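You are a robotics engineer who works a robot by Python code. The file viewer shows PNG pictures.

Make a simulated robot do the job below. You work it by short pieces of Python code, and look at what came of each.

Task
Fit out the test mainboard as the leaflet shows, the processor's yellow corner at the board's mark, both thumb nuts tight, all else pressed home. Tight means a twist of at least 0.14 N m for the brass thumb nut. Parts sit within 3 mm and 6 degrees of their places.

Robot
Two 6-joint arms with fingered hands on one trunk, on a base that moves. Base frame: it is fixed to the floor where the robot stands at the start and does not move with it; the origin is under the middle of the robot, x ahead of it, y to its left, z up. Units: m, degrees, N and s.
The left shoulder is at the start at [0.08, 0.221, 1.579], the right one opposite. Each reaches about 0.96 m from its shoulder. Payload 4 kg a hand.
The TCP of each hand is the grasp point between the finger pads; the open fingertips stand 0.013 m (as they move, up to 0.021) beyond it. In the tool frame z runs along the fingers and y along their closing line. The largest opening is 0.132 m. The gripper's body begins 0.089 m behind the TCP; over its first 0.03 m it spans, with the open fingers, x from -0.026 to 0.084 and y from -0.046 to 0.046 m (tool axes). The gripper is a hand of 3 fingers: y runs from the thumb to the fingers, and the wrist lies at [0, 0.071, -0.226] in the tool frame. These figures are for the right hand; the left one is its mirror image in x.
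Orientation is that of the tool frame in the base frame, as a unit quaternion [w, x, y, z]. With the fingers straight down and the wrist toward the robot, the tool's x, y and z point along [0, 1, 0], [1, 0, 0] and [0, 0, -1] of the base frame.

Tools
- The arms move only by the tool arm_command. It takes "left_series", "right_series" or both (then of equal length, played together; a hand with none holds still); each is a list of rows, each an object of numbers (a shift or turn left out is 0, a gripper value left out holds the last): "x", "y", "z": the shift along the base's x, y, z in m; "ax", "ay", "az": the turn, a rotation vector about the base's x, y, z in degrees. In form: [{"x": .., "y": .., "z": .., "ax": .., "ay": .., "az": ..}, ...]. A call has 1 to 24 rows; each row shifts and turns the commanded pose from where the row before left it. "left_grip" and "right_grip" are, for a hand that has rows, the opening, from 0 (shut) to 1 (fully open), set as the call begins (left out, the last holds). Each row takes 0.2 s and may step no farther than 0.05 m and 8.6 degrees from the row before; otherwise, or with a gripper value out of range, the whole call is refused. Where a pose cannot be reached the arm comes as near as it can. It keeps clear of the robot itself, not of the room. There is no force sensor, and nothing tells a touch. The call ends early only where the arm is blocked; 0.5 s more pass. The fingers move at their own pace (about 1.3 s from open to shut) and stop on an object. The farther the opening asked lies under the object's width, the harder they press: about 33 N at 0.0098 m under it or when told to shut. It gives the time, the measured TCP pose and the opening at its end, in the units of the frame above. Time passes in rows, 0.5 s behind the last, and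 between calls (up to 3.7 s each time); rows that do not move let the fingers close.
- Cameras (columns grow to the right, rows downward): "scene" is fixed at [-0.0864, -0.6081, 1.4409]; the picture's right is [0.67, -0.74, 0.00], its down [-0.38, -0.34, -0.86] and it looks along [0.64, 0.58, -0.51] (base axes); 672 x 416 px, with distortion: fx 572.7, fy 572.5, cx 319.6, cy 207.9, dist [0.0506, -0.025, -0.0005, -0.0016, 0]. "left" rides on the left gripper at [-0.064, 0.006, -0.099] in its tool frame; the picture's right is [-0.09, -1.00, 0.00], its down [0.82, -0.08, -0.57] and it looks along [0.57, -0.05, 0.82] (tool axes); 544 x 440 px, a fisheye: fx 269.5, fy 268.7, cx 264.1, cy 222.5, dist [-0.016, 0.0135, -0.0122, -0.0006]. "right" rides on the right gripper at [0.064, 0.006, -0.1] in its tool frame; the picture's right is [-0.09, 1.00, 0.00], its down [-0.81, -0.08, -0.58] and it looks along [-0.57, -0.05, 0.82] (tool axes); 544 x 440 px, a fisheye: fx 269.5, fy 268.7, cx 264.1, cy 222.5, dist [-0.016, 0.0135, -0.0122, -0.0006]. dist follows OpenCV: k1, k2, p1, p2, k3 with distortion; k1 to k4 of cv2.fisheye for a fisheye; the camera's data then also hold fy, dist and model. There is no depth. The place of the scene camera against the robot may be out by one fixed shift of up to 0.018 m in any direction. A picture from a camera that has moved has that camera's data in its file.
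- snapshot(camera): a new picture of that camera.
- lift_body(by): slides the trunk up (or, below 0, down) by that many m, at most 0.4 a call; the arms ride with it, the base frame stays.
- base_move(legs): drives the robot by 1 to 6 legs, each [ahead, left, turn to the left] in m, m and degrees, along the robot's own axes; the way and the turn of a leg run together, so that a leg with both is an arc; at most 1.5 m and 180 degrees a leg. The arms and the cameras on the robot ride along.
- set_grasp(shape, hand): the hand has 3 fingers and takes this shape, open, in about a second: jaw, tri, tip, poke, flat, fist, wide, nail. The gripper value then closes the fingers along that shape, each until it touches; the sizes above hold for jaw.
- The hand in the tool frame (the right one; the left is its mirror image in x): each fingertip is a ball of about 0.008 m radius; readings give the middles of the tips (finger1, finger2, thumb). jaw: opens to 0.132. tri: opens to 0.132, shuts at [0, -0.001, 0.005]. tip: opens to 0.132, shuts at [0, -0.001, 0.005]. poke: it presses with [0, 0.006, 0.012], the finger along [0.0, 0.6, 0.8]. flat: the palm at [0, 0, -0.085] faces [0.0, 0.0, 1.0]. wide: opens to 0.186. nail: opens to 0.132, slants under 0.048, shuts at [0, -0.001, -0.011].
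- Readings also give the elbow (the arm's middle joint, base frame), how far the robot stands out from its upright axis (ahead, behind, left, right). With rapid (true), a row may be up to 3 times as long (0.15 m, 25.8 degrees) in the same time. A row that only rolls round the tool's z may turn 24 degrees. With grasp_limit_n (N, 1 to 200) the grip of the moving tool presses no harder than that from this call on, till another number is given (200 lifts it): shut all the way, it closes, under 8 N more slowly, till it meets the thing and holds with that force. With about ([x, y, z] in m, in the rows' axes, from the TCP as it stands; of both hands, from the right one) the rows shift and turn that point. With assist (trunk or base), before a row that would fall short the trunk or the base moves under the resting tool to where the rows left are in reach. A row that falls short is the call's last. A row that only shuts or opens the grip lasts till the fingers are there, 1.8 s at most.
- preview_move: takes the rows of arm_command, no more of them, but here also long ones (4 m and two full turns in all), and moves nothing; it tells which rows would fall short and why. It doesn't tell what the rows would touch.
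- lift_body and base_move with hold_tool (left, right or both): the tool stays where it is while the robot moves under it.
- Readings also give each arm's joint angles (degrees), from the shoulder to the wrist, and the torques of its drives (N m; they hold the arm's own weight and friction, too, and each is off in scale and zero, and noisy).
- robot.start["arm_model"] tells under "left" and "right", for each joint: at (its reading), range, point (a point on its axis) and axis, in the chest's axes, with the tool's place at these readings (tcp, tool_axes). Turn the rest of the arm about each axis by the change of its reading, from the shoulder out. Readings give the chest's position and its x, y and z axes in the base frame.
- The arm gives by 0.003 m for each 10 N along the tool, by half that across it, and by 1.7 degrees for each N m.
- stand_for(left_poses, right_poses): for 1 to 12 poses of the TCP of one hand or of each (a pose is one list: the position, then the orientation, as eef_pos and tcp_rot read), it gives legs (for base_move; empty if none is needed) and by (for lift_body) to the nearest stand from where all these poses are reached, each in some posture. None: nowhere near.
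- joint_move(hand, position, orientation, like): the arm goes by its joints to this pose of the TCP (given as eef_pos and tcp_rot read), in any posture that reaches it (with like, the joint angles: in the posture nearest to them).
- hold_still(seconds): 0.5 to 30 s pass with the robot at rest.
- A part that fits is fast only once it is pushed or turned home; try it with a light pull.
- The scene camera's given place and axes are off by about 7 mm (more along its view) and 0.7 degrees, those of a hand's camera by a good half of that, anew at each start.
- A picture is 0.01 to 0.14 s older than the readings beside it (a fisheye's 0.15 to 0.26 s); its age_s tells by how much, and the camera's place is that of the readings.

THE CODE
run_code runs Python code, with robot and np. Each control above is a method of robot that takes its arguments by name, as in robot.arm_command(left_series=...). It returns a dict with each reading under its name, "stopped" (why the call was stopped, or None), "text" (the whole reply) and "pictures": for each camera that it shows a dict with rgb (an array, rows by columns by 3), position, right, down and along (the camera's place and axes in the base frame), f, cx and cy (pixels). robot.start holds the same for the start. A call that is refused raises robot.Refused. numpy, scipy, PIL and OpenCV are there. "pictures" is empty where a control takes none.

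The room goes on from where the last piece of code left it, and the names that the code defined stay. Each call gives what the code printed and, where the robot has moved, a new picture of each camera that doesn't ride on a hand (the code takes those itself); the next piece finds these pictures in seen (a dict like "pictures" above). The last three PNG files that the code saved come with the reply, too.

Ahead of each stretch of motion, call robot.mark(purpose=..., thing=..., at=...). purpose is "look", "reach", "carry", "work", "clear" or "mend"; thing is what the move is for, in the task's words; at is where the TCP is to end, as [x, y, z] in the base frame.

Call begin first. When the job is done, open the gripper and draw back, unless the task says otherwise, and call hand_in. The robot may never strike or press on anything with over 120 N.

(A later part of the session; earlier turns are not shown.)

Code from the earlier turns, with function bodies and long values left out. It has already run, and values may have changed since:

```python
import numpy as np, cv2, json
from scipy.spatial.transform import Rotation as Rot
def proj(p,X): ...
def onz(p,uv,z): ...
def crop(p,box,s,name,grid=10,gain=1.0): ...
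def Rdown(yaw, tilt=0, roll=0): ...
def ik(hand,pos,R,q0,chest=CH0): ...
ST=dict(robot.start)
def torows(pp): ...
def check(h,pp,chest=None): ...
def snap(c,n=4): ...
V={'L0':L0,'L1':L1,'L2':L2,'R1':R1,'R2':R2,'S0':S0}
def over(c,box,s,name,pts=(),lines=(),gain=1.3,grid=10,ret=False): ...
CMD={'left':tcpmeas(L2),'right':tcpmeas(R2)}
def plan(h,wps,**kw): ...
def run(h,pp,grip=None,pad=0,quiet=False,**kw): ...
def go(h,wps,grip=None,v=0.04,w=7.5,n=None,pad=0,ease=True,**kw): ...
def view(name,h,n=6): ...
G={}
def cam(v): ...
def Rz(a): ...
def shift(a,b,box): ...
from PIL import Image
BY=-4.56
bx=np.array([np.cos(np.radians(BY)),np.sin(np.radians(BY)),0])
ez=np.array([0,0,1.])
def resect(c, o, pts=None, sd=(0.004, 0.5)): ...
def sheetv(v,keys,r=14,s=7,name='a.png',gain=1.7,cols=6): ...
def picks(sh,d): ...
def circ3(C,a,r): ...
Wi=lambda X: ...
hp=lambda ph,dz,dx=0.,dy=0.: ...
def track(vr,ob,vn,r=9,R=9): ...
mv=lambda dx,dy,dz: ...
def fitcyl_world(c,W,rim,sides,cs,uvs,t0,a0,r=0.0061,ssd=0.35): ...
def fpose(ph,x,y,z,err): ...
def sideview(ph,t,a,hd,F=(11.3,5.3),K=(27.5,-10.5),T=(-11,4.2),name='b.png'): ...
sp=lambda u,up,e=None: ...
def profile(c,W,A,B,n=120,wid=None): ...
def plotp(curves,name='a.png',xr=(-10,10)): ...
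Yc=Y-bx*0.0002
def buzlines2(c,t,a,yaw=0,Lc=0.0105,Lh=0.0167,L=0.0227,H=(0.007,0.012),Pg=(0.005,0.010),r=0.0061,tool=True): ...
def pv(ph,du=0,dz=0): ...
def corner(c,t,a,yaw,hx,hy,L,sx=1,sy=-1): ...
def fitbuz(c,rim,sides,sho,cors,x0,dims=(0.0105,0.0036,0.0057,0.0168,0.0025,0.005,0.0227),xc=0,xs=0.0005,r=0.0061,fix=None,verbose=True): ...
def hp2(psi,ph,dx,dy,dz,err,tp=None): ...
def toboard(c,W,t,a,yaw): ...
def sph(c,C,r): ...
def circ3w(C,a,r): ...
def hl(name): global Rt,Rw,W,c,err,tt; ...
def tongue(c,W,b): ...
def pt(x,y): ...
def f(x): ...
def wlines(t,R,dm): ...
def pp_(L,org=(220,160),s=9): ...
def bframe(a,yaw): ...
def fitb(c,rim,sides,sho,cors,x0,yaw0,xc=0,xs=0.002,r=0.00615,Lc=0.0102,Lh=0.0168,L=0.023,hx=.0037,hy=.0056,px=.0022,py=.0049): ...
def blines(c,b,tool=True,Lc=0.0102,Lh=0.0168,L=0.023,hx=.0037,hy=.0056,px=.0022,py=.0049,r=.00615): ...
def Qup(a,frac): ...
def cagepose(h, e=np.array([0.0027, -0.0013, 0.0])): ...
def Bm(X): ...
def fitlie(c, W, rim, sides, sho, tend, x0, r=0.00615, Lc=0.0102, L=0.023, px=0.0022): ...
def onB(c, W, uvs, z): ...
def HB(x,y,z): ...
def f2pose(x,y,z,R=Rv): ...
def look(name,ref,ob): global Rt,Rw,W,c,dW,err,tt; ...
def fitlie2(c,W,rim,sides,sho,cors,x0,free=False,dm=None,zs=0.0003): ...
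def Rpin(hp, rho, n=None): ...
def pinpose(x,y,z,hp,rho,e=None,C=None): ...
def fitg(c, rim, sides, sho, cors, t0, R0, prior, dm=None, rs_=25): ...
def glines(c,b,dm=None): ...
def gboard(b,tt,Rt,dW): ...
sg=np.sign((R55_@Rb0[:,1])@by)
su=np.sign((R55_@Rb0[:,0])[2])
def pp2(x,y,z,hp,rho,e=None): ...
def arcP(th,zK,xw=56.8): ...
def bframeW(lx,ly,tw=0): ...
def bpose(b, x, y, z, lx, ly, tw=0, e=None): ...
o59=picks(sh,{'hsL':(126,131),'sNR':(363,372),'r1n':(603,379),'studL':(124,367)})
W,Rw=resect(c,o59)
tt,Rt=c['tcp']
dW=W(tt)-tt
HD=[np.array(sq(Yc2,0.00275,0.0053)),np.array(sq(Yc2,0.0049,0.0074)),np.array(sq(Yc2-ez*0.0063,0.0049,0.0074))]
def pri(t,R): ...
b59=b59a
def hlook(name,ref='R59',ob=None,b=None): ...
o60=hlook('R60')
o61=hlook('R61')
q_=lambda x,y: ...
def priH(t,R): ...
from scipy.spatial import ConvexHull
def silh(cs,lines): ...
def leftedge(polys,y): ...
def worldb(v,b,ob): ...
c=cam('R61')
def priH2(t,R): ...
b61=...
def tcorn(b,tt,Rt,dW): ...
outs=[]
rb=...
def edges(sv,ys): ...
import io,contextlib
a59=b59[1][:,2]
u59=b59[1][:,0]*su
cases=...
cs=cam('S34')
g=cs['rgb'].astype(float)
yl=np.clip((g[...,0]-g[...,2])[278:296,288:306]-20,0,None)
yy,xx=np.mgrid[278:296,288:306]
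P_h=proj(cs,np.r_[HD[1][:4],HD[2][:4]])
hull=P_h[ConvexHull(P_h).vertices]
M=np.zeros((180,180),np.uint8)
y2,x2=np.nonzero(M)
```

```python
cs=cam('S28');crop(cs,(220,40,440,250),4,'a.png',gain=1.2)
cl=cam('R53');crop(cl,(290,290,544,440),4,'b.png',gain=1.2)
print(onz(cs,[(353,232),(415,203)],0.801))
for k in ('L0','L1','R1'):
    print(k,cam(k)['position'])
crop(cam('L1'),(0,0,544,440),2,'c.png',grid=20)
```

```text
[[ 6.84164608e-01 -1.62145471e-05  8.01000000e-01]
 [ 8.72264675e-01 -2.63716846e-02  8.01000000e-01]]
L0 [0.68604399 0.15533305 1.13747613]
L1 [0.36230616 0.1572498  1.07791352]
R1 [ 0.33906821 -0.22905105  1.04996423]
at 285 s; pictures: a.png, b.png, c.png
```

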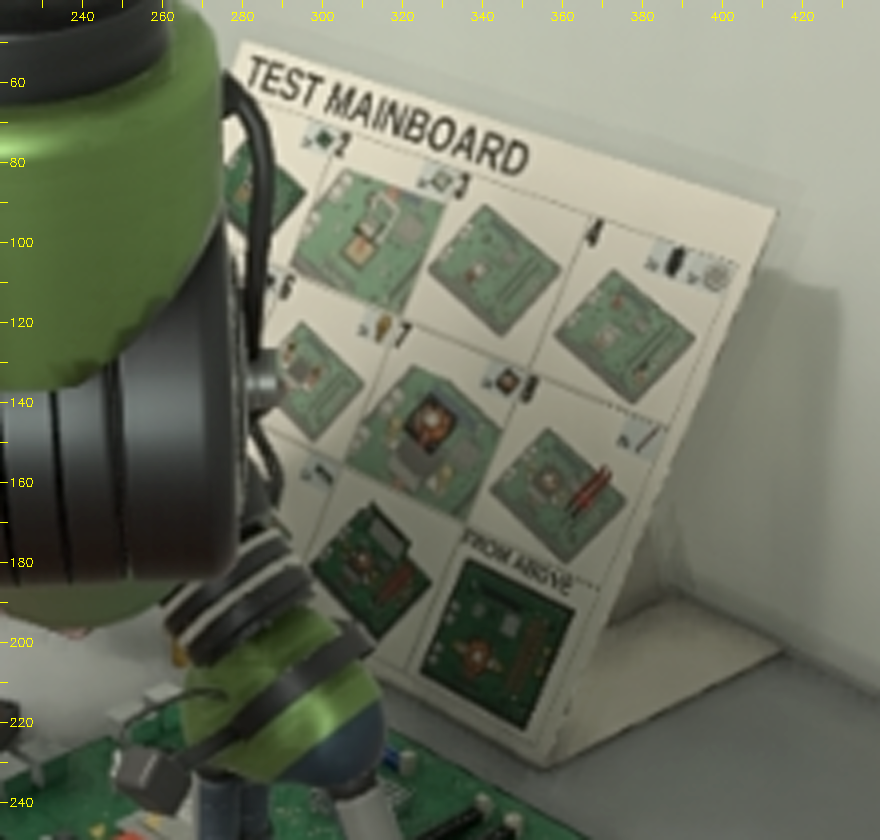

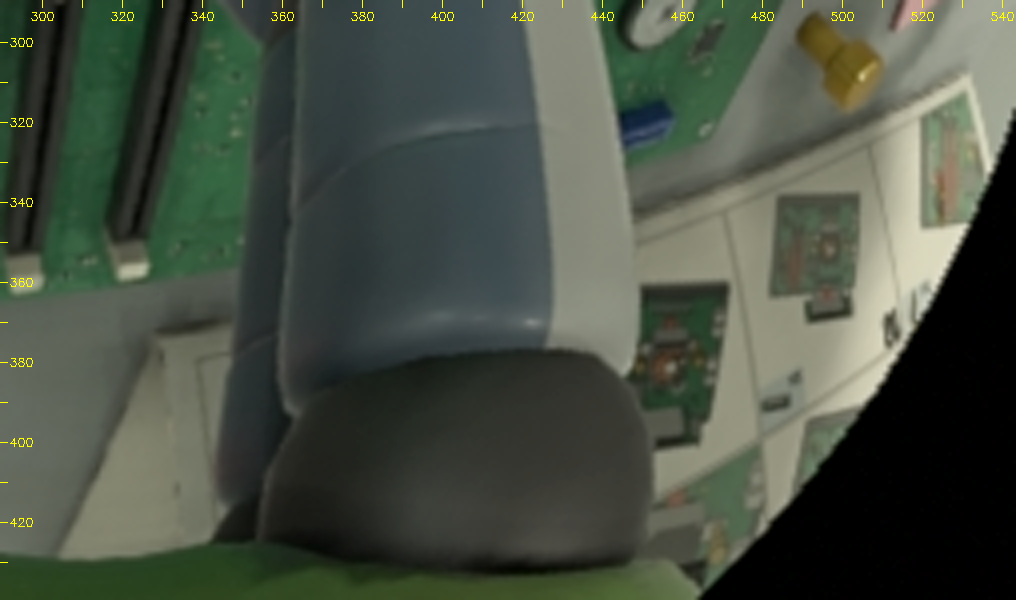

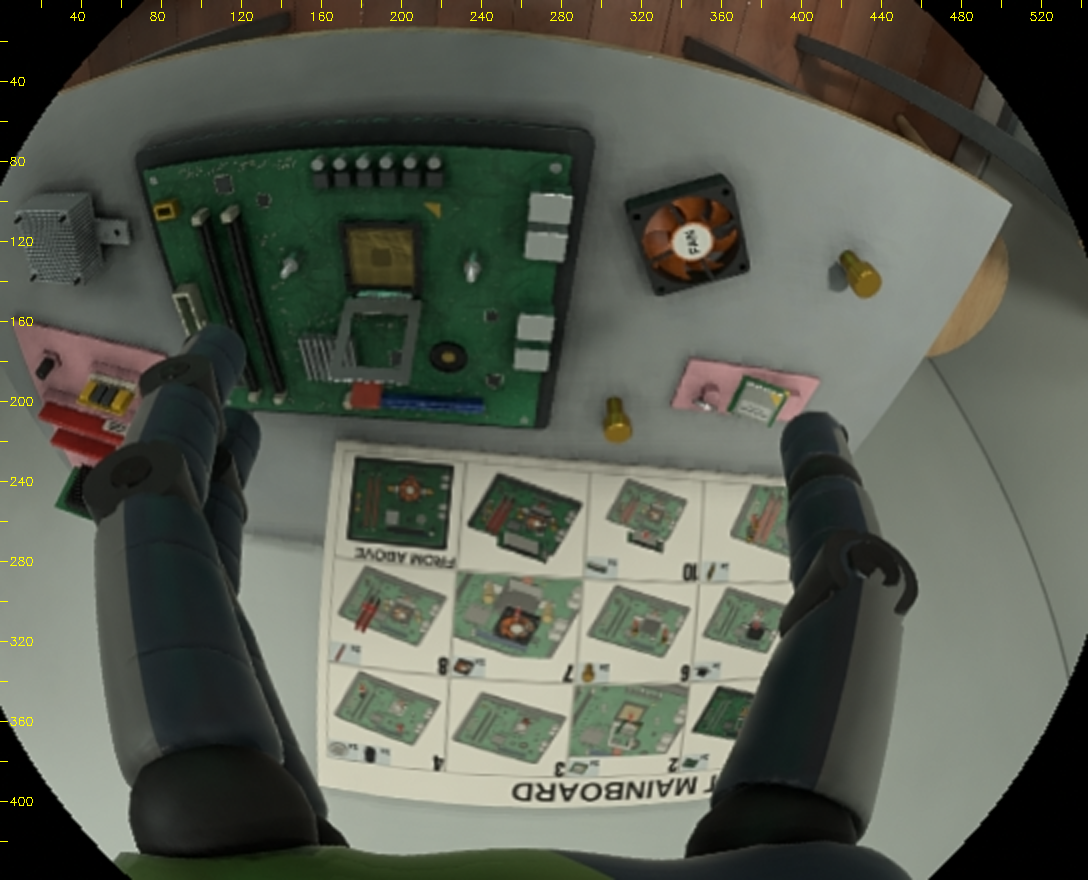

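```python
ch0=list(ST['chest position'])
for dz in (0.04,0.055,0.07,0.085):
    ST['chest position']=[ch0[0],ch0[1],ch0[2]-dz]
    out=[]
    for q in (mv(0,0,4),bpose(b61,1.5,-0.25,4,-12,2,-5),bpose(b61,0.3,-0.25,-5,-12,2,0),bpose(b61,0.3,-0.25,-5,-5,0,0)):
        m,j=check('right',plan('right',[q],n=4));out.append((m[-1],j[[3,5]].tolist()))
    print(dz,out)
ST['chest position']=ch0
```

```text
0.04 [(-26, [-24.0, -72.0]), (8, [11.0, -93.0]), (-999, [27.0, -100.0]), (-999, [15.0, -97.0])]
0.055 [(-31, [-29.0, -70.0]), (-10, [-8.0, -84.0]), (4, [6.0, -91.0]), (-999, [28.0, -104.0])]
0.07 [(-36, [-34.0, -68.0]), (-18, [-16.0, -81.0]), (-10, [-9.0, -84.0]), (-999, [14.0, -99.0])]
0.085 [(-40, [-38.0, -67.0]), (-24, [-23.0, -78.0]), (-18, [-17.0, -81.0]), (4, [6.0, -95.0])]
at 285 s; pictures: none, as the robot has not moved
```

```python
q0=np.array([-28,15,0,55,-17,-100,-88.])
for dz in (0.055,0.07,0.085,0.10):
    out=[]
    for q in (mv(0,0,4),bpose(b61,1.5,-0.25,4,-12,2,-5),bpose(b61,0.3,-0.25,-5,-12,2,0),bpose(b61,0.3,-0.25,-5,-5,0,0)):
        j,m=ik('right',q[0],q[1],q0,np.array(ch0)-ez*dz);out.append((int(m),j[[3,5]].round().tolist()))
    print(dz,out)
```

```text
0.055 [(3, [54.0, -111.0]), (10, [32.0, -104.0]), (16, [18.0, -97.0]), (-999, [21.0, -101.0])]
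0.07 [(0, [58.0, -115.0]), (5, [41.0, -109.0]), (10, [33.0, -105.0]), (-999, [23.0, -103.0])]
0.085 [(-2, [63.0, -118.0]), (1, [47.0, -113.0]), (5, [41.0, -110.0]), (13, [18.0, -101.0])]
0.1 [(-5, [66.0, -120.0]), (-1, [52.0, -116.0]), (1, [47.0, -114.0]), (5, [33.0, -109.0])]
at 285 s; pictures: none, as the robot has not moved
```

```python
robot.mark(purpose='mend',thing='buzzer',at=mv(-0.5,0,6)[0].tolist())
go('right',[mv(-0.5,0,6)],n=1,pad=1)
view('R62','right',n=8)
print('top',shift(V['R61'],V['R62'],(254,204,278,216)),'shoulder',shift(V['R61'],V['R62'],(253,217,266,225)),ST['right_fingertips'],ST['right_width'])
Image.fromarray(np.hstack([cv2.resize((np.clip(V[v_]['rgb'][186:246,236:286]/110.,0,1)**0.6*255).astype(np.uint8),None,fx=13,fy=13,interpolation=cv2.INTER_CUBIC) for v_ in ('R61','R62')])).save('a.png')
```

```text
right t286.4 at [ 0.4574 -0.062   0.851 ] err mm [ 3.2 -2.  -0.6] deg [-0.11 -0.06 -0.1 ] w 0.0078 q [-27.8, 26.8, 0.0, 26.1, -16.9, -94.7, -89.4] tau [-1.31, 11.18, -2.23, 4.8, 0.1, -0.88, 0.18] stopped None
top (array([ 0.17, -2.12], dtype=float32), 0) shoulder (array([14.83, 19.12], dtype=float32), 0) [[0.0125, 0.0126, 0.0046], [-0.0122, 0.012, 0.0045], [0.0004, -0.0126, 0.0042]] 0.0078
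at 287 s; pictures: scene, a.png
```

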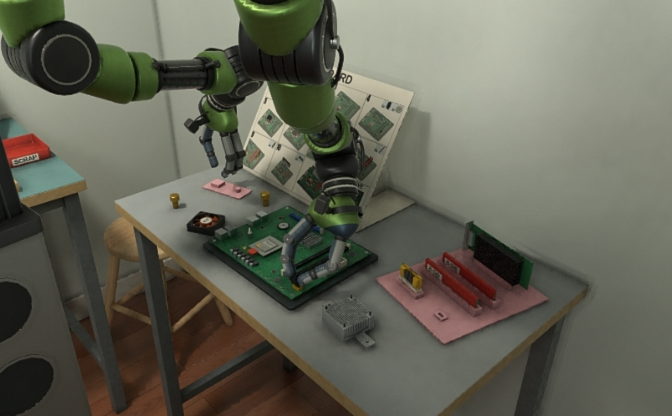

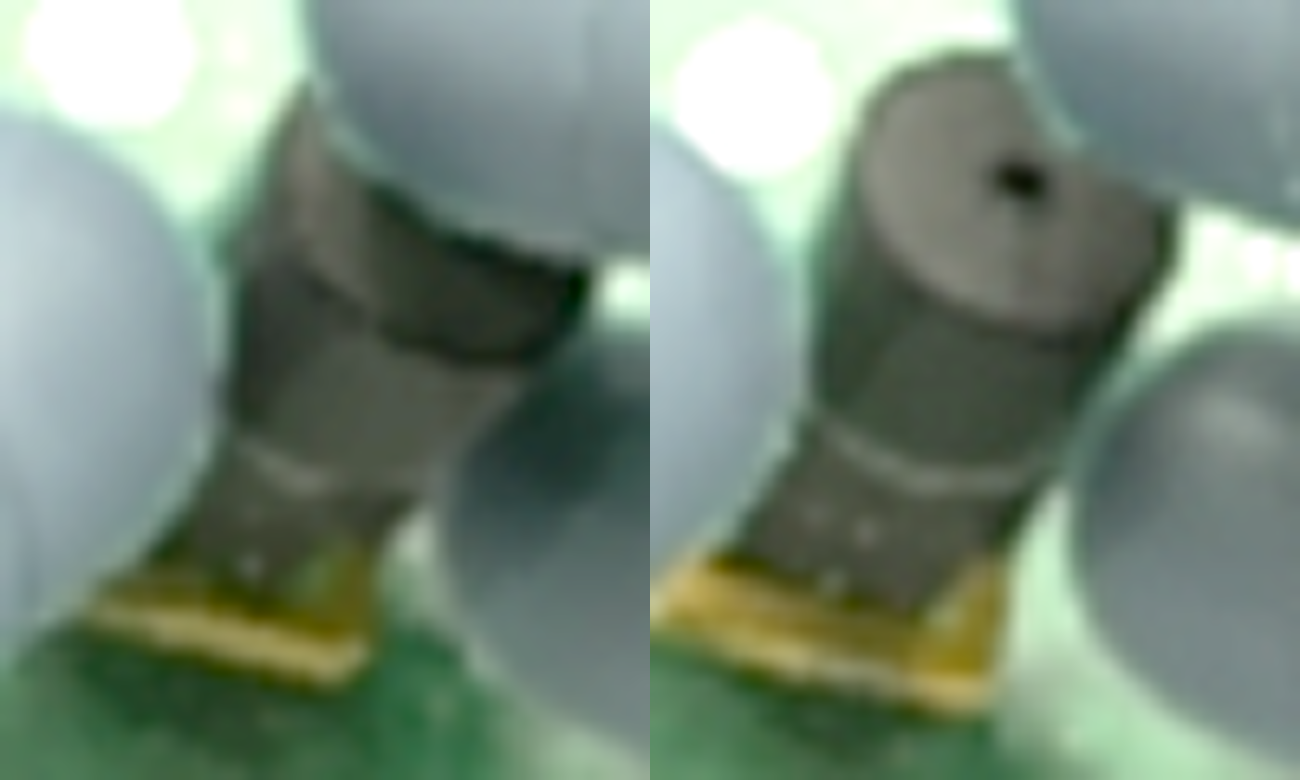

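```python
view('R62','right',n=30);o62=look('R62','R59',o59)
V['S38']=snap('scene',20); G['dv_S38']=G['dv_S0'];cs=cam('S38')
over(c,(232,184,282,244),16,'a.png',lines=[W(l) for l in HD[:2]],gain=2.4)
crop(c,(232,184,282,244),16,'b.png',gain=2.4)
crop(cs,(280,262,314,294),24,'c.png',gain=2.2)
```

```text
t [ 0.4565 -0.0627  0.8496] ypr [-0.07 -0.09  0.19] sd [0.28 0.23 0.44] [0.17 0.36 0.1 ] rms px 0.37
world seen shifted by mm [ 0.08 -0.82 -0.87] {'hsL': [0.1, 0.2], 'sNR': [0.8, -0.2], 'studL': [-0.1, 0.0], 'wNR': [-0.7, 0.3], 'wNL': [-0.6, -0.7], 'wFR': [0.1, 0.6], 'wFL': [0.3, -0.3]}
err [ 2.09 -1.05 -0.24] tips [[-15.6, 4.6, 35.3], [0.6, 13.2, 18.8], [-1.2, -14.3, 20.6]]
at 287 s; pictures: a.png, b.png, c.png
```

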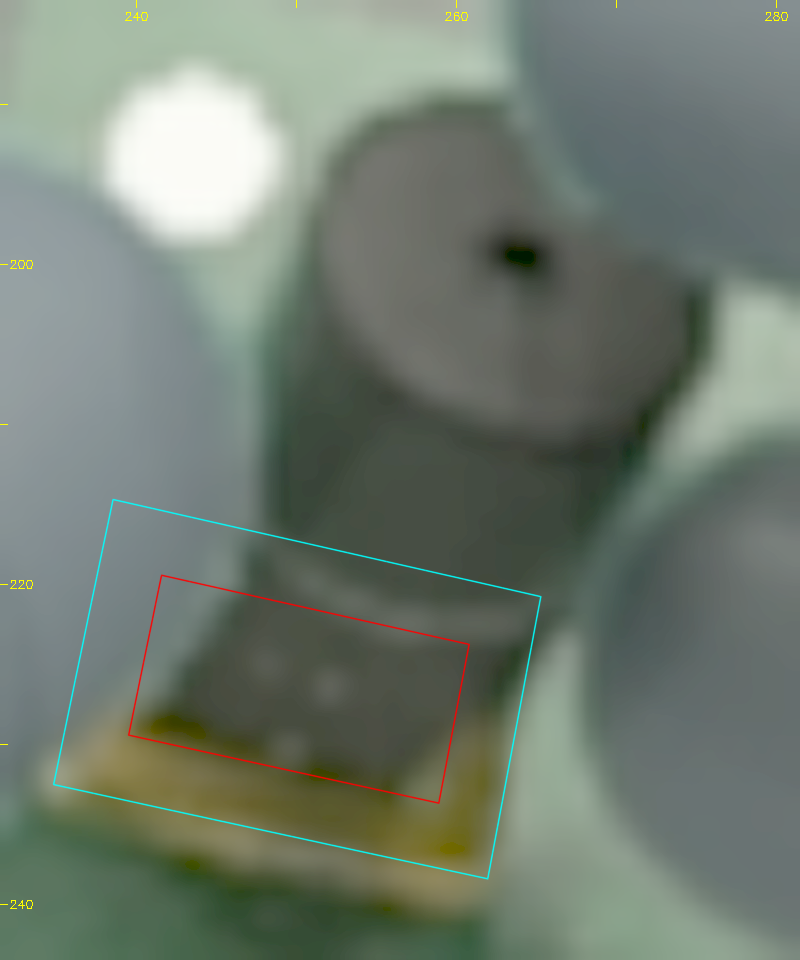

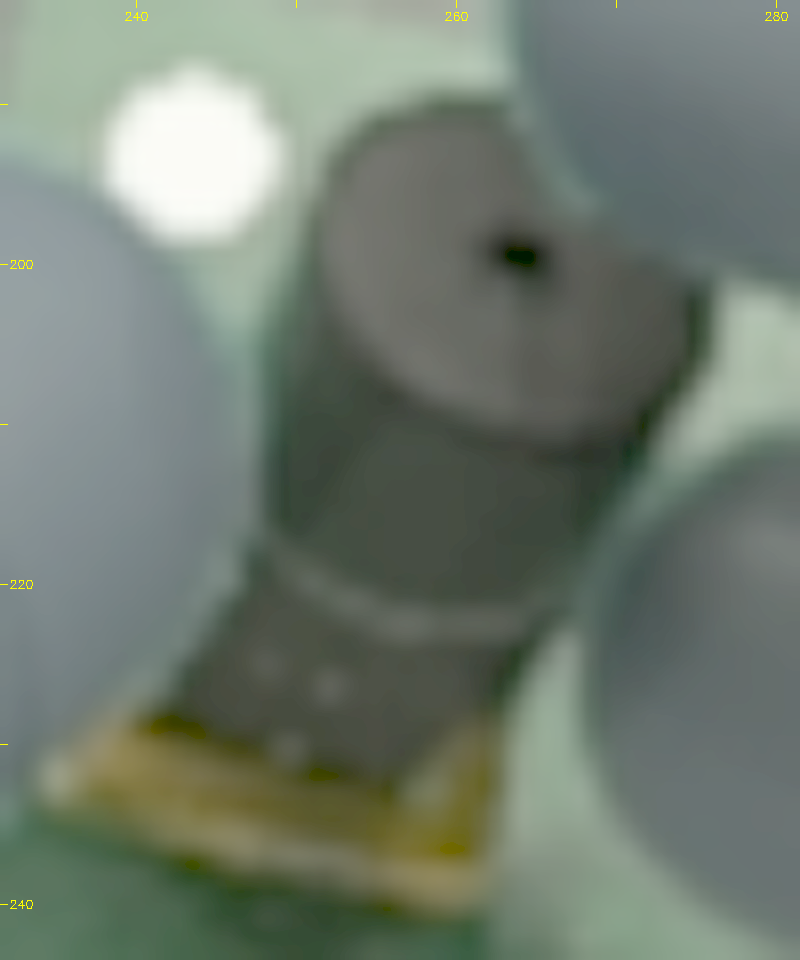

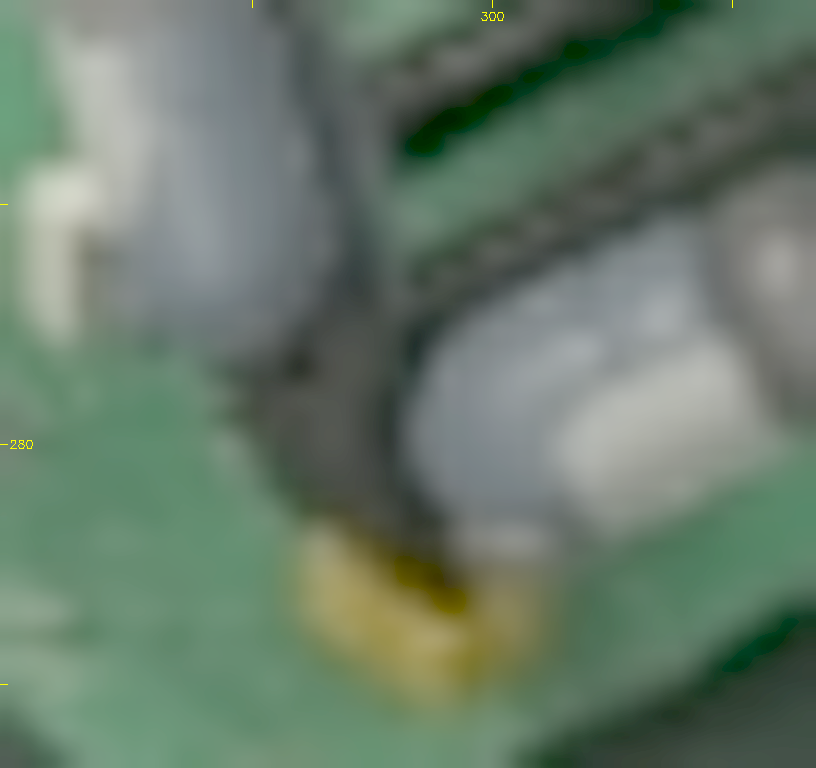

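```python
o_=(232,184);q_=lambda x,y: pp_([(x,y)],o_,16)[0]
rim=pp_([(312,230),(335,160),(400,107),(470,97),(712,300),(700,380),(640,436),(560,452),(470,432),(370,365),(322,295)],o_,16)
sides=pp_([(292,300),(268,400),(650,450),(585,570)],o_,16);sho=pp_([(275,560),(330,597),(410,627),(500,624)],o_,16)
def pri62(t,R):
    f_=lambda p: Bm(tt+Rt@p-dW)
    up=f_(t-0.0227*R[:,2]+su*0.002*R[:,0]);lo=f_(t-0.0227*R[:,2]-su*0.002*R[:,0]);a_=Rz(-BY)@Rt@R[:,2]
    xr=lo[0]-lo[2]*a_[0]/a_[2];pri62.v=(up.round(1),lo.round(1),round(xr,1))
    e_=Rz(-BY)@Rt@R[:,1]
    return [(xr+2.6)/pri62.s,(up[0]-2.9)/pri62.s,(up[1]+0.25)/0.6,e_[0]/0.05]
for s_ in (0.3,5):
    pri62.s=s_
    b62=fitg(c,rim,sides,sho,[],b61[0]+Rt.T@(-ez*0.006),b61[1],pri62,rs_=30); gboard(b62,tt,Rt,dW);pri62(*b62);print(pri62.v)
    L_=[np.array(l)-dW for l in glines(c,b62)];ys=range(278,284);e_=edges('S38',ys);m_=np.array([leftedge(silh(cs,L_),y) for y in ys]);print((e_-m_).round(1))
    if s_==0.3:
        b62a=b62;over(c,(232,184,282,244),16,'a.png',lines=glines(c,b62)+[W(l) for l in HD[:2]],gain=2.4);over(cs,(280,262,314,294),24,'c.png',lines=L_+HD[:2],gain=2.2)
b62=b62a
for B_ in np.array(ST['right_fingertips']): print('ball in buzzer frame',(b62[1].T@(B_-b62[0])*1e3).round(1))
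```

```text
TOOL top [-0.5  3.5 11.5] foot [-20.4  -5.1  18.3] axis [ 0.87  0.38 -0.3 ] wide [-0.39  0.92  0.02] rms 1.16 sd [0.38 0.12 0.6 ] [1.1 1.1 3.1]
BOARD top [-9.8  1.1 19.4] foot [ 0.3  0.5 -0.9] lean x -26.7 y 1.6; wide axis heading 89.4 slope -1.5
(array([ 2.1,  0.5, -0. ]), array([-1.4,  0.5, -1.8]), np.float64(-2.4))
[0.1 0.  0.8 0.5 0.3 0.5]
TOOL top [-0.3  3.6 11. ] foot [-19.8  -4.7  19.1] axis [ 0.86  0.37 -0.35] wide [-0.39  0.92  0.01] rms 0.92 sd [0.78 0.14 1.23] [1.1 1.6 2.4]
BOARD top [-9.7  1.1 19.8] foot [-0.7  0.6 -1. ] lean x -23.4 y 1.1; wide axis heading 89.1 slope -0.8
(array([ 1.1,  0.6, -0.2]), array([-2.6,  0.7, -1.8]), np.float64(-3.3))
[ 0.2 -0.   0.6  0.4  0.3  0.7]
ball in buzzer frame [ 2.   3.  16.9]
ball in buzzer frame [ 9.1 12.2 -4.9]
ball in buzzer frame [  8.3 -15.4  -3.2]
at 287 s; pictures: a.png, c.png
```

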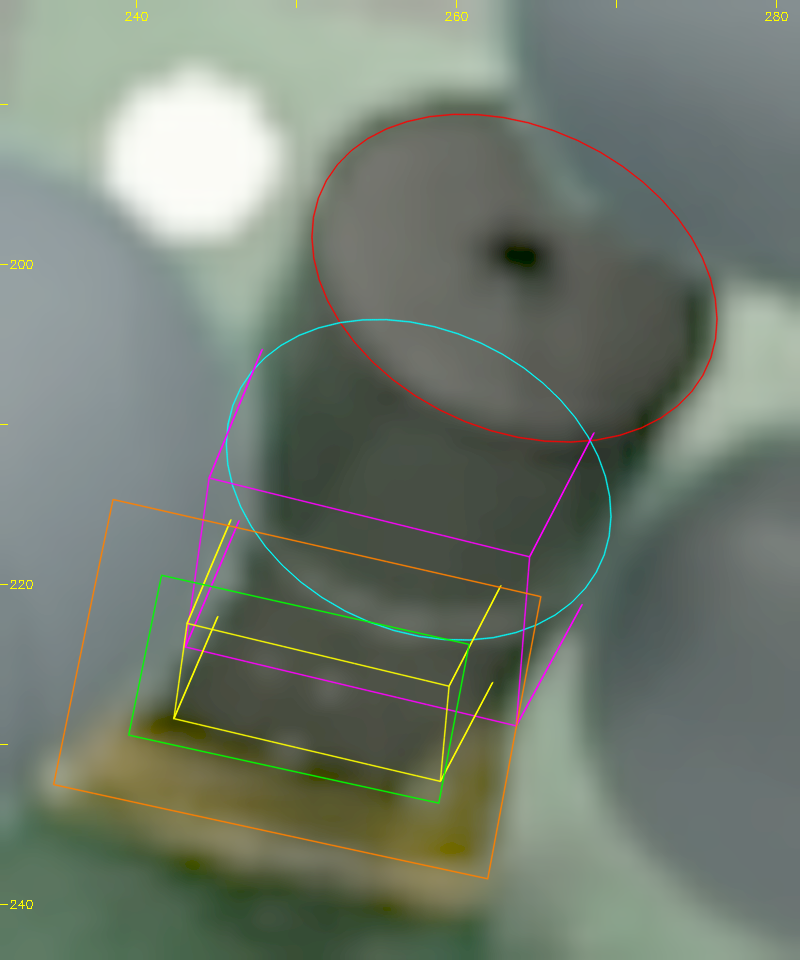

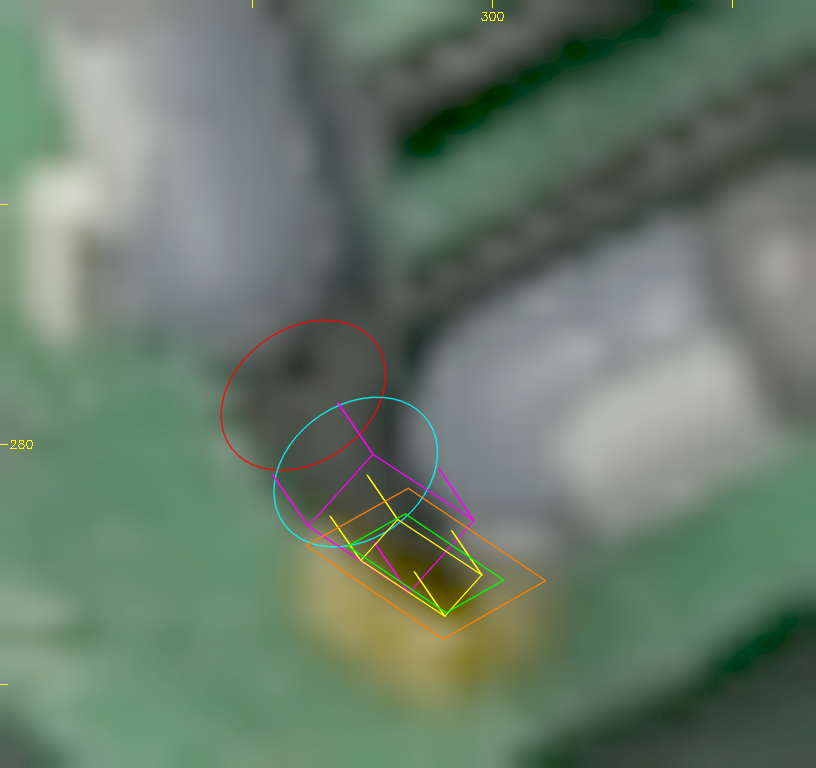

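```python
Rc=Rdown(175.44)
fm=np.array([0,0.0173,0.0053])   # middle of the two fingertips at opening 0.018
eC=np.array([0.0026,-0.0014,0.0])
def fpose(x,y,z,R=None,e=None):
    R=Rc if R is None else R;return (HB(x,y,z)-R@fm-(eC if e is None else e),R)
p0,R0=CMD['right']
hov=fpose(-22,0.6,29)
midR=Rot.from_rotvec(0.55*Rot.from_matrix(Rc@R0.T).as_rotvec()).as_matrix()@R0
pp=plan('right',[(p0+bx*0.005+ez*0.012,R0),((p0+hov[0])/2+ez*0.02,midR),(hov[0]+ez*0.008,Rc),hov],v=0.02,w=8)
print(len(pp),check('right',pp),robot.preview_move(right_series=torows(pp))['text'][:60])
t18=np.array([[0.012,0.0173,0.0053],[-0.012,0.0173,0.0053],[0,-0.0177,0.0042]])
topw=tt+Rt@b62[0]-dW;aw=Rt@b62[1][:,2]
def headdist(p):
    d=p-topw;ax=d@aw;rad=np.linalg.norm(d-ax*aw);return np.hypot(max(rad-.00625,0),max(ax,0,-ax-0.0227))
print([[round((headdist(p+eC+R@t_)-r_)*1e3,1) for t_,r_ in zip(t18,(.0085,.0085,.01))] for p,R in pp])
robot.mark(purpose='mend',thing='buzzer',at=hov[0].tolist())
```

```text
14 ([19, 15, 14, 15, 17, 20, 24, 28, 34, 40, 46, 51, 48, 48], array([ -44.,  -17.,    0.,   92.,  -37.,  -52., -114.])) every row is in reach
right fingertips at the last pose, as 
[[np.float64(9.6), np.float64(3.9), np.float64(6.0)], [np.float64(18.2), np.float64(9.9), np.float64(11.5)], [np.float64(20.7), np.float64(11.3), np.float64(12.6)], [np.float64(22.5), np.float64(12.5), np.float64(13.3)], [np.float64(24.2), np.float64(14.1), np.float64(14.0)], [np.float64(25.7), np.float64(16.0), np.float64(14.8)], [np.float64(27.0), np.float64(18.1), np.float64(15.8)], [np.float64(28.0), np.float64(20.3), np.float64(17.0)], [np.float64(25.5), np.float64(19.3), np.float64(16.2)], [np.float64(22.6), np.float64(18.0), np.float64(15.4)], [np.float64(19.6), np.float64(16.6), np.float64(14.7)], [np.float64(16.6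), np.float64(15.2), np.float64(14.0)], [np.float64(13.6), np.float64(13.6), np.float64(13.5)], [np.float64(7.5), np.float64(7.3), np.float64(9.0)]]
at 287 s; pictures: scene
```

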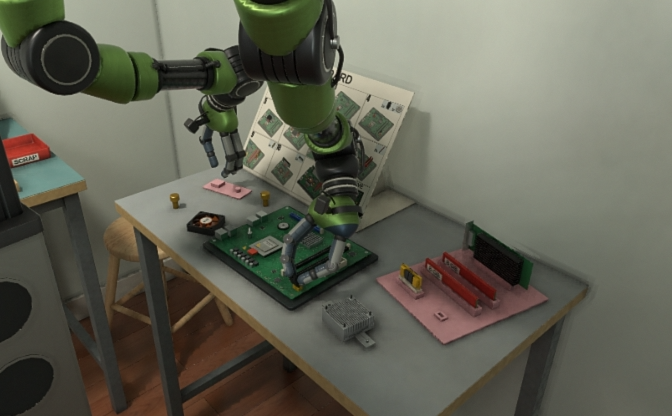

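```python
run('right',pp,grip=0.018,pad=3)
view('R63','right',n=14);c=cam('R63');print(ST['right_fingertips'])
sh=sheetv('R63',['hsL','sNR','sFR','studR','studL','pp','cC','cD','cE','nutA','r1n','r2n','wNR','wNL','cF','cA','cB','coin'],r=12,s=10,name='c.png')
L62=[np.array(l)-(W(cam('R62')['tcp'][0])-cam('R62')['tcp'][0]) for l in glines(cam('R62'),b62)]
uv=proj(c,Yc[None])[0].round().astype(int);print(uv)
over(c,(uv[0]-25,uv[1]-20,uv[0]+45,uv[1]+50),14,'a.png',lines=L62+HD[:2],gain=2.0)
crop(c,(uv[0]-25,uv[1]-20,uv[0]+45,uv[1]+50),14,'b.png',gain=2.0)
```

```text
right t290.9 at [ 0.4527 -0.0576  0.8586] err mm [ 2.4 -1.4 -0.3] deg [-0.24  0.09 -0.06] w 0.0174 q [-43.6, -16.9, 0.0, 91.4, -37.5, -52.0, -114.1] tau [-0.48, 3.34, -2.3, 8.3, -0.26, 0.18, 0.28] stopped None
[[0.0116, 0.0168, 0.0052], [-0.0118, 0.0159, 0.0049], [-0.0004, -0.0181, 0.0044]]
[247 180]
at 291 s; pictures: scene, c.png, a.png, b.png
```

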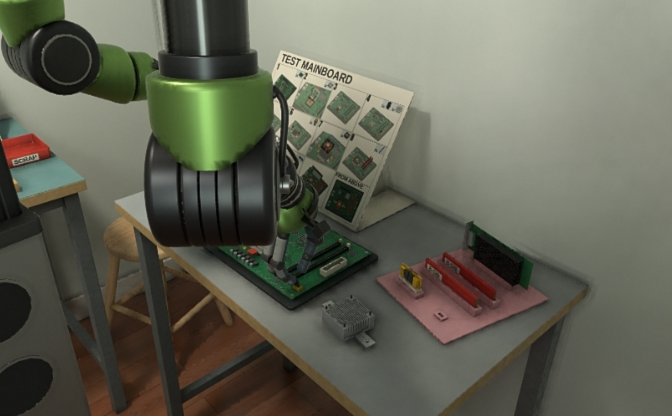

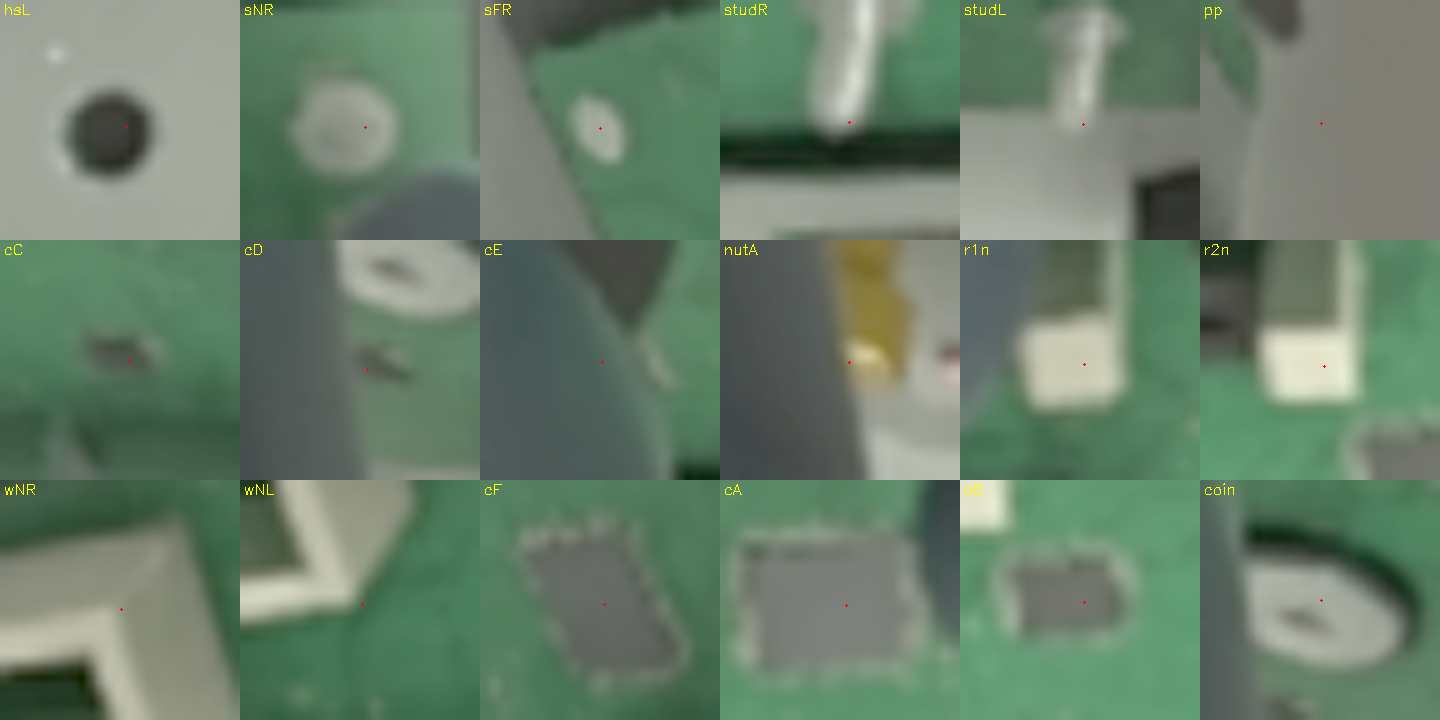

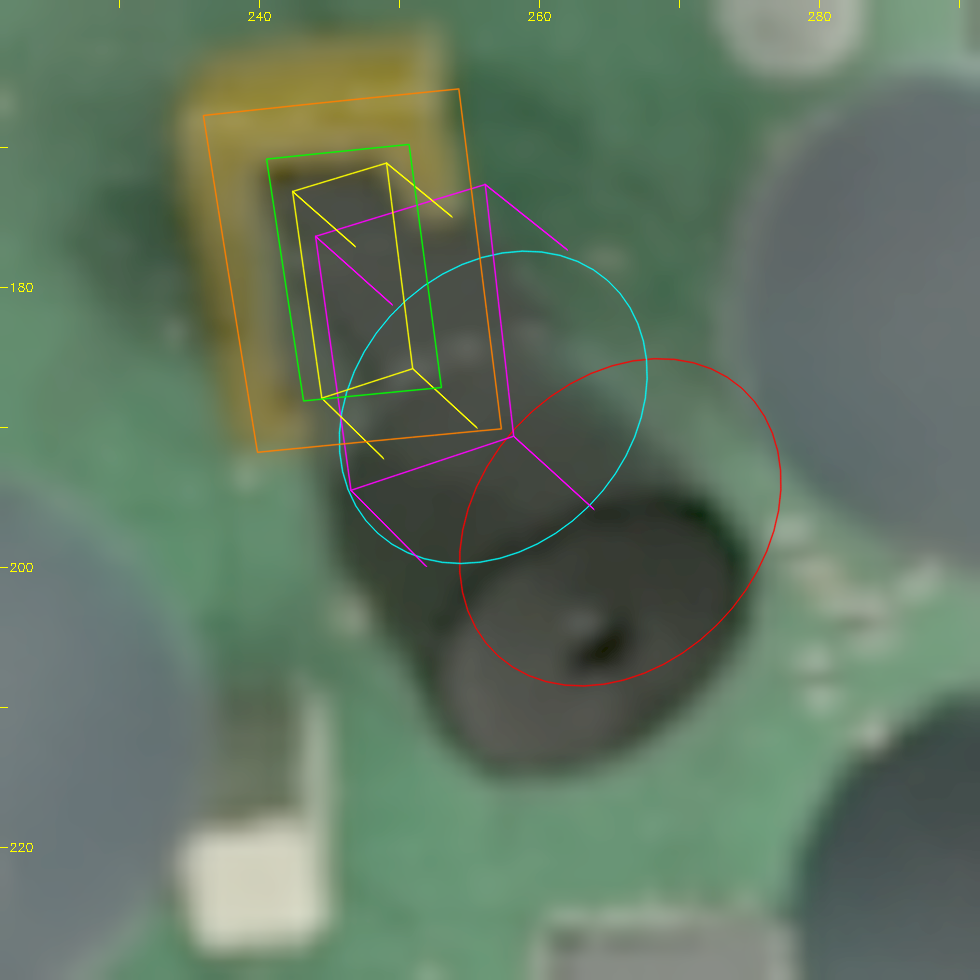

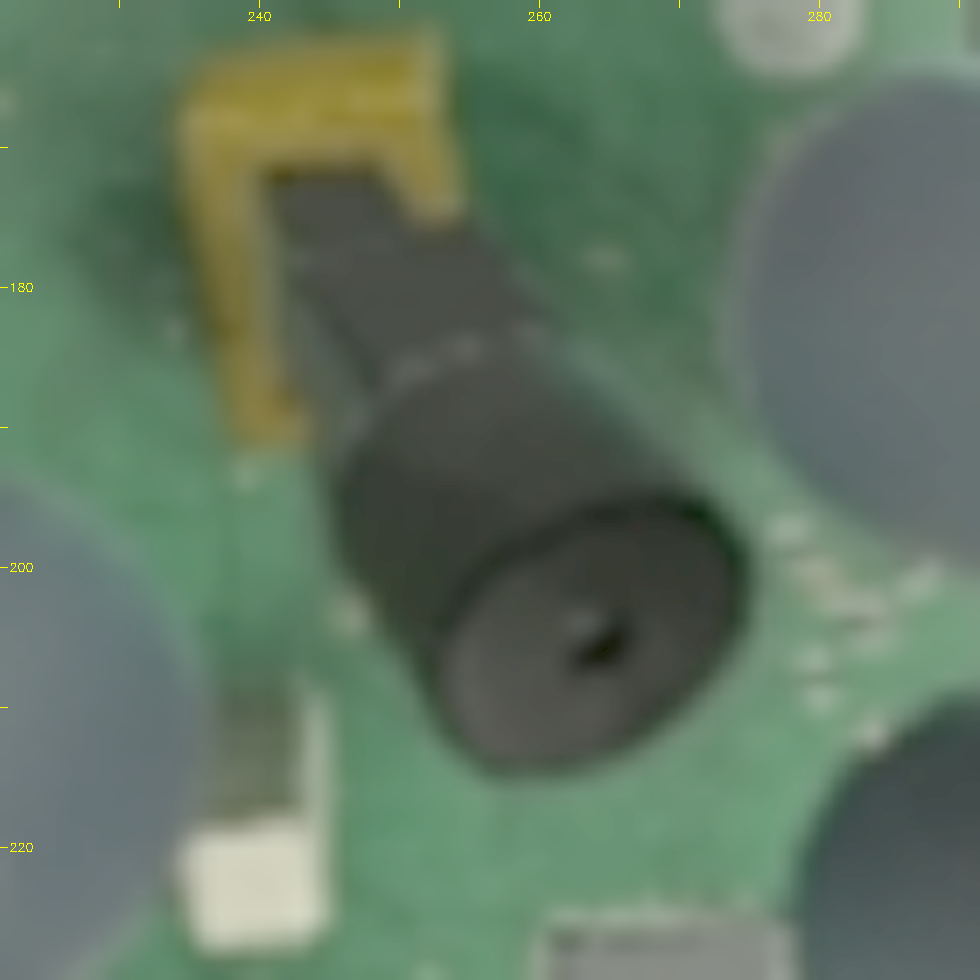

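```python
o63=picks(sh,{'hsL':(110,135),'sNR':(349,129),'sFR':(599,130),'studR':(838,124),'studL':(1075,120),'cC':(120,354),'r1n':(1070,364),'r2n':(1311,364),'wNR':(113,606),'wNL':(351,603),'cF':(602,605),'cA':(828,605),'cB':(1066,597)})
W,Rw=resect(c,o63); tt,Rt=c['tcp']; err=(tt-CMD['right'][0])-(W(tt)-tt); dW=W(tt)-tt; print(err*1e3)
o_=(222,160);q_=lambda x,y: pp_([(x,y)],o_,14)[0]
rim=pp_([(425,680),(445,610),(500,550),(570,508),(650,492),(720,515),(752,580),(735,650),(680,712),(610,760),(530,780),(460,750)],o_,14)
sides=pp_([(345,580),(400,670),(600,385),(680,455)],o_,14);sho=pp_([(345,430),(400,375),(465,348),(530,335)],o_,14)
Rw62=cam('R62')['tcp'][1]@b62[1];t62=L62[0][:-1].mean(0)
pri63=lambda t,R:[(Bm(tt+Rt@(t-0.0227*R[:,2])-dW)[2]+1.2)/pri63.s]
for s_ in (0.3,3):
    pri63.s=s_
    b63=fitg(c,rim,sides,sho,[('p',su,-sg,q_(262,178)),('h',-su,-sg,q_(468,222))],Rt.T@(t62+dW-tt),Rt.T@Rw62,pri63,rs_=30);gboard(b63,tt,Rt,dW);print(tcorn(b63,tt,Rt,dW))
    if s_==0.3: b63a=b63
b63=b63a
over(c,(222,160,292,230),14,'a.png',lines=glines(c,b63)+[W(l) for l in HD[:2]],gain=2.0)
L63=[np.array(l)-dW for l in glines(c,b63)]
c62=cam('R62');W62,_=resect(c62,o62)
over(c62,(232,184,282,244),14,'b.png',lines=[W62(l) for l in L63],gain=2.4)
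V['S39']=snap('scene',20); G['dv_S39']=G['dv_S0']
Image.fromarray(np.hstack([over(cam(s),(280,262,314,294),20,'c.png',lines=L63,gain=2.2) for s in('S38','S39')])).save('c.png')
```

```text
t [ 0.4535 -0.0575  0.8582] ypr [-0.01 -0.04 -0.02] sd [0.15 0.18 0.32] [0.13 0.15 0.07] rms px 0.21
world seen shifted by mm [ 1.    0.24 -0.67] {'hsL': [0.2, -0.0], 'sNR': [-0.2, 0.0], 'sFR': [-0.1, -0.1], 'studR': [-0.0, -0.7], 'studL': [-0.1, -0.1], 'cC': [0.2, 0.3], 'r1n': [-0.2, -0.1], 'r2n': [-0.2, 0.0], 'wNR': [-0.2, 0.5], 'wNL': [0.2, 0.1], 'cF': [-0.1, -0.1], 'cA': [0.3, -0.2], 'cB': [0.4, 0.2]}
[ 1.12914283 -1.69445712  0.61756124]
TOOL top [-5.7  3.  16.1] foot [-0.2 -6.5 35.9] axis [-0.24  0.42 -0.87] wide [-0.97 -0.07  0.24] rms 0.94 sd [0.23 0.11 0.36] [0.9 1.6 4.2]
BOARD top [-9.2  5.9 18.9] foot [ 0.3  0.2 -1. ] lean x -25.4 y 14.4; wide axis heading 85.8 slope -13.9
[[2.4, 4.8, -1.3], [1.8, -4.1, 0.9], [-1.2, 4.6, -3.0], [-1.9, -4.3, -0.7]]
TOOL top [-4.4  3.2 13.7] foot [ 1.  -6.5 33.6] axis [-0.24  0.43 -0.87] wide [-0.97 -0.1   0.22] rms 0.83 sd [0.59 0.13 1.03] [0.9 1.4 3.8]
BOARD top [-9.3  4.6 21.2] foot [ 0.3 -0.9  1.3] lean x -25.8 y 14.0; wide axis heading 84.2 slope -12.7
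[[2.5, 3.6, 1.2], [1.6, -5.4, 3.2], [-1.1, 3.5, -0.5], [-2.0, -5.4, 1.5]]
t [ 0.4565 -0.0627  0.8496] ypr [-0.07 -0.09  0.19] sd [0.28 0.23 0.44] [0.17 0.36 0.1 ] rms px 0.37
world seen shifted by mm [ 0.08 -0.82 -0.87] {'hsL': [0.1, 0.2], 'sNR': [0.8, -0.2], 'studL': [-0.1, 0.0], 'wNR': [-0.7, 0.3], 'wNL': [-0.6, -0.7], 'wFR': [0.1, 0.6], 'wFL': [0.3, -0.3]}
at 291 s; pictures: a.png, b.png, c.png
```

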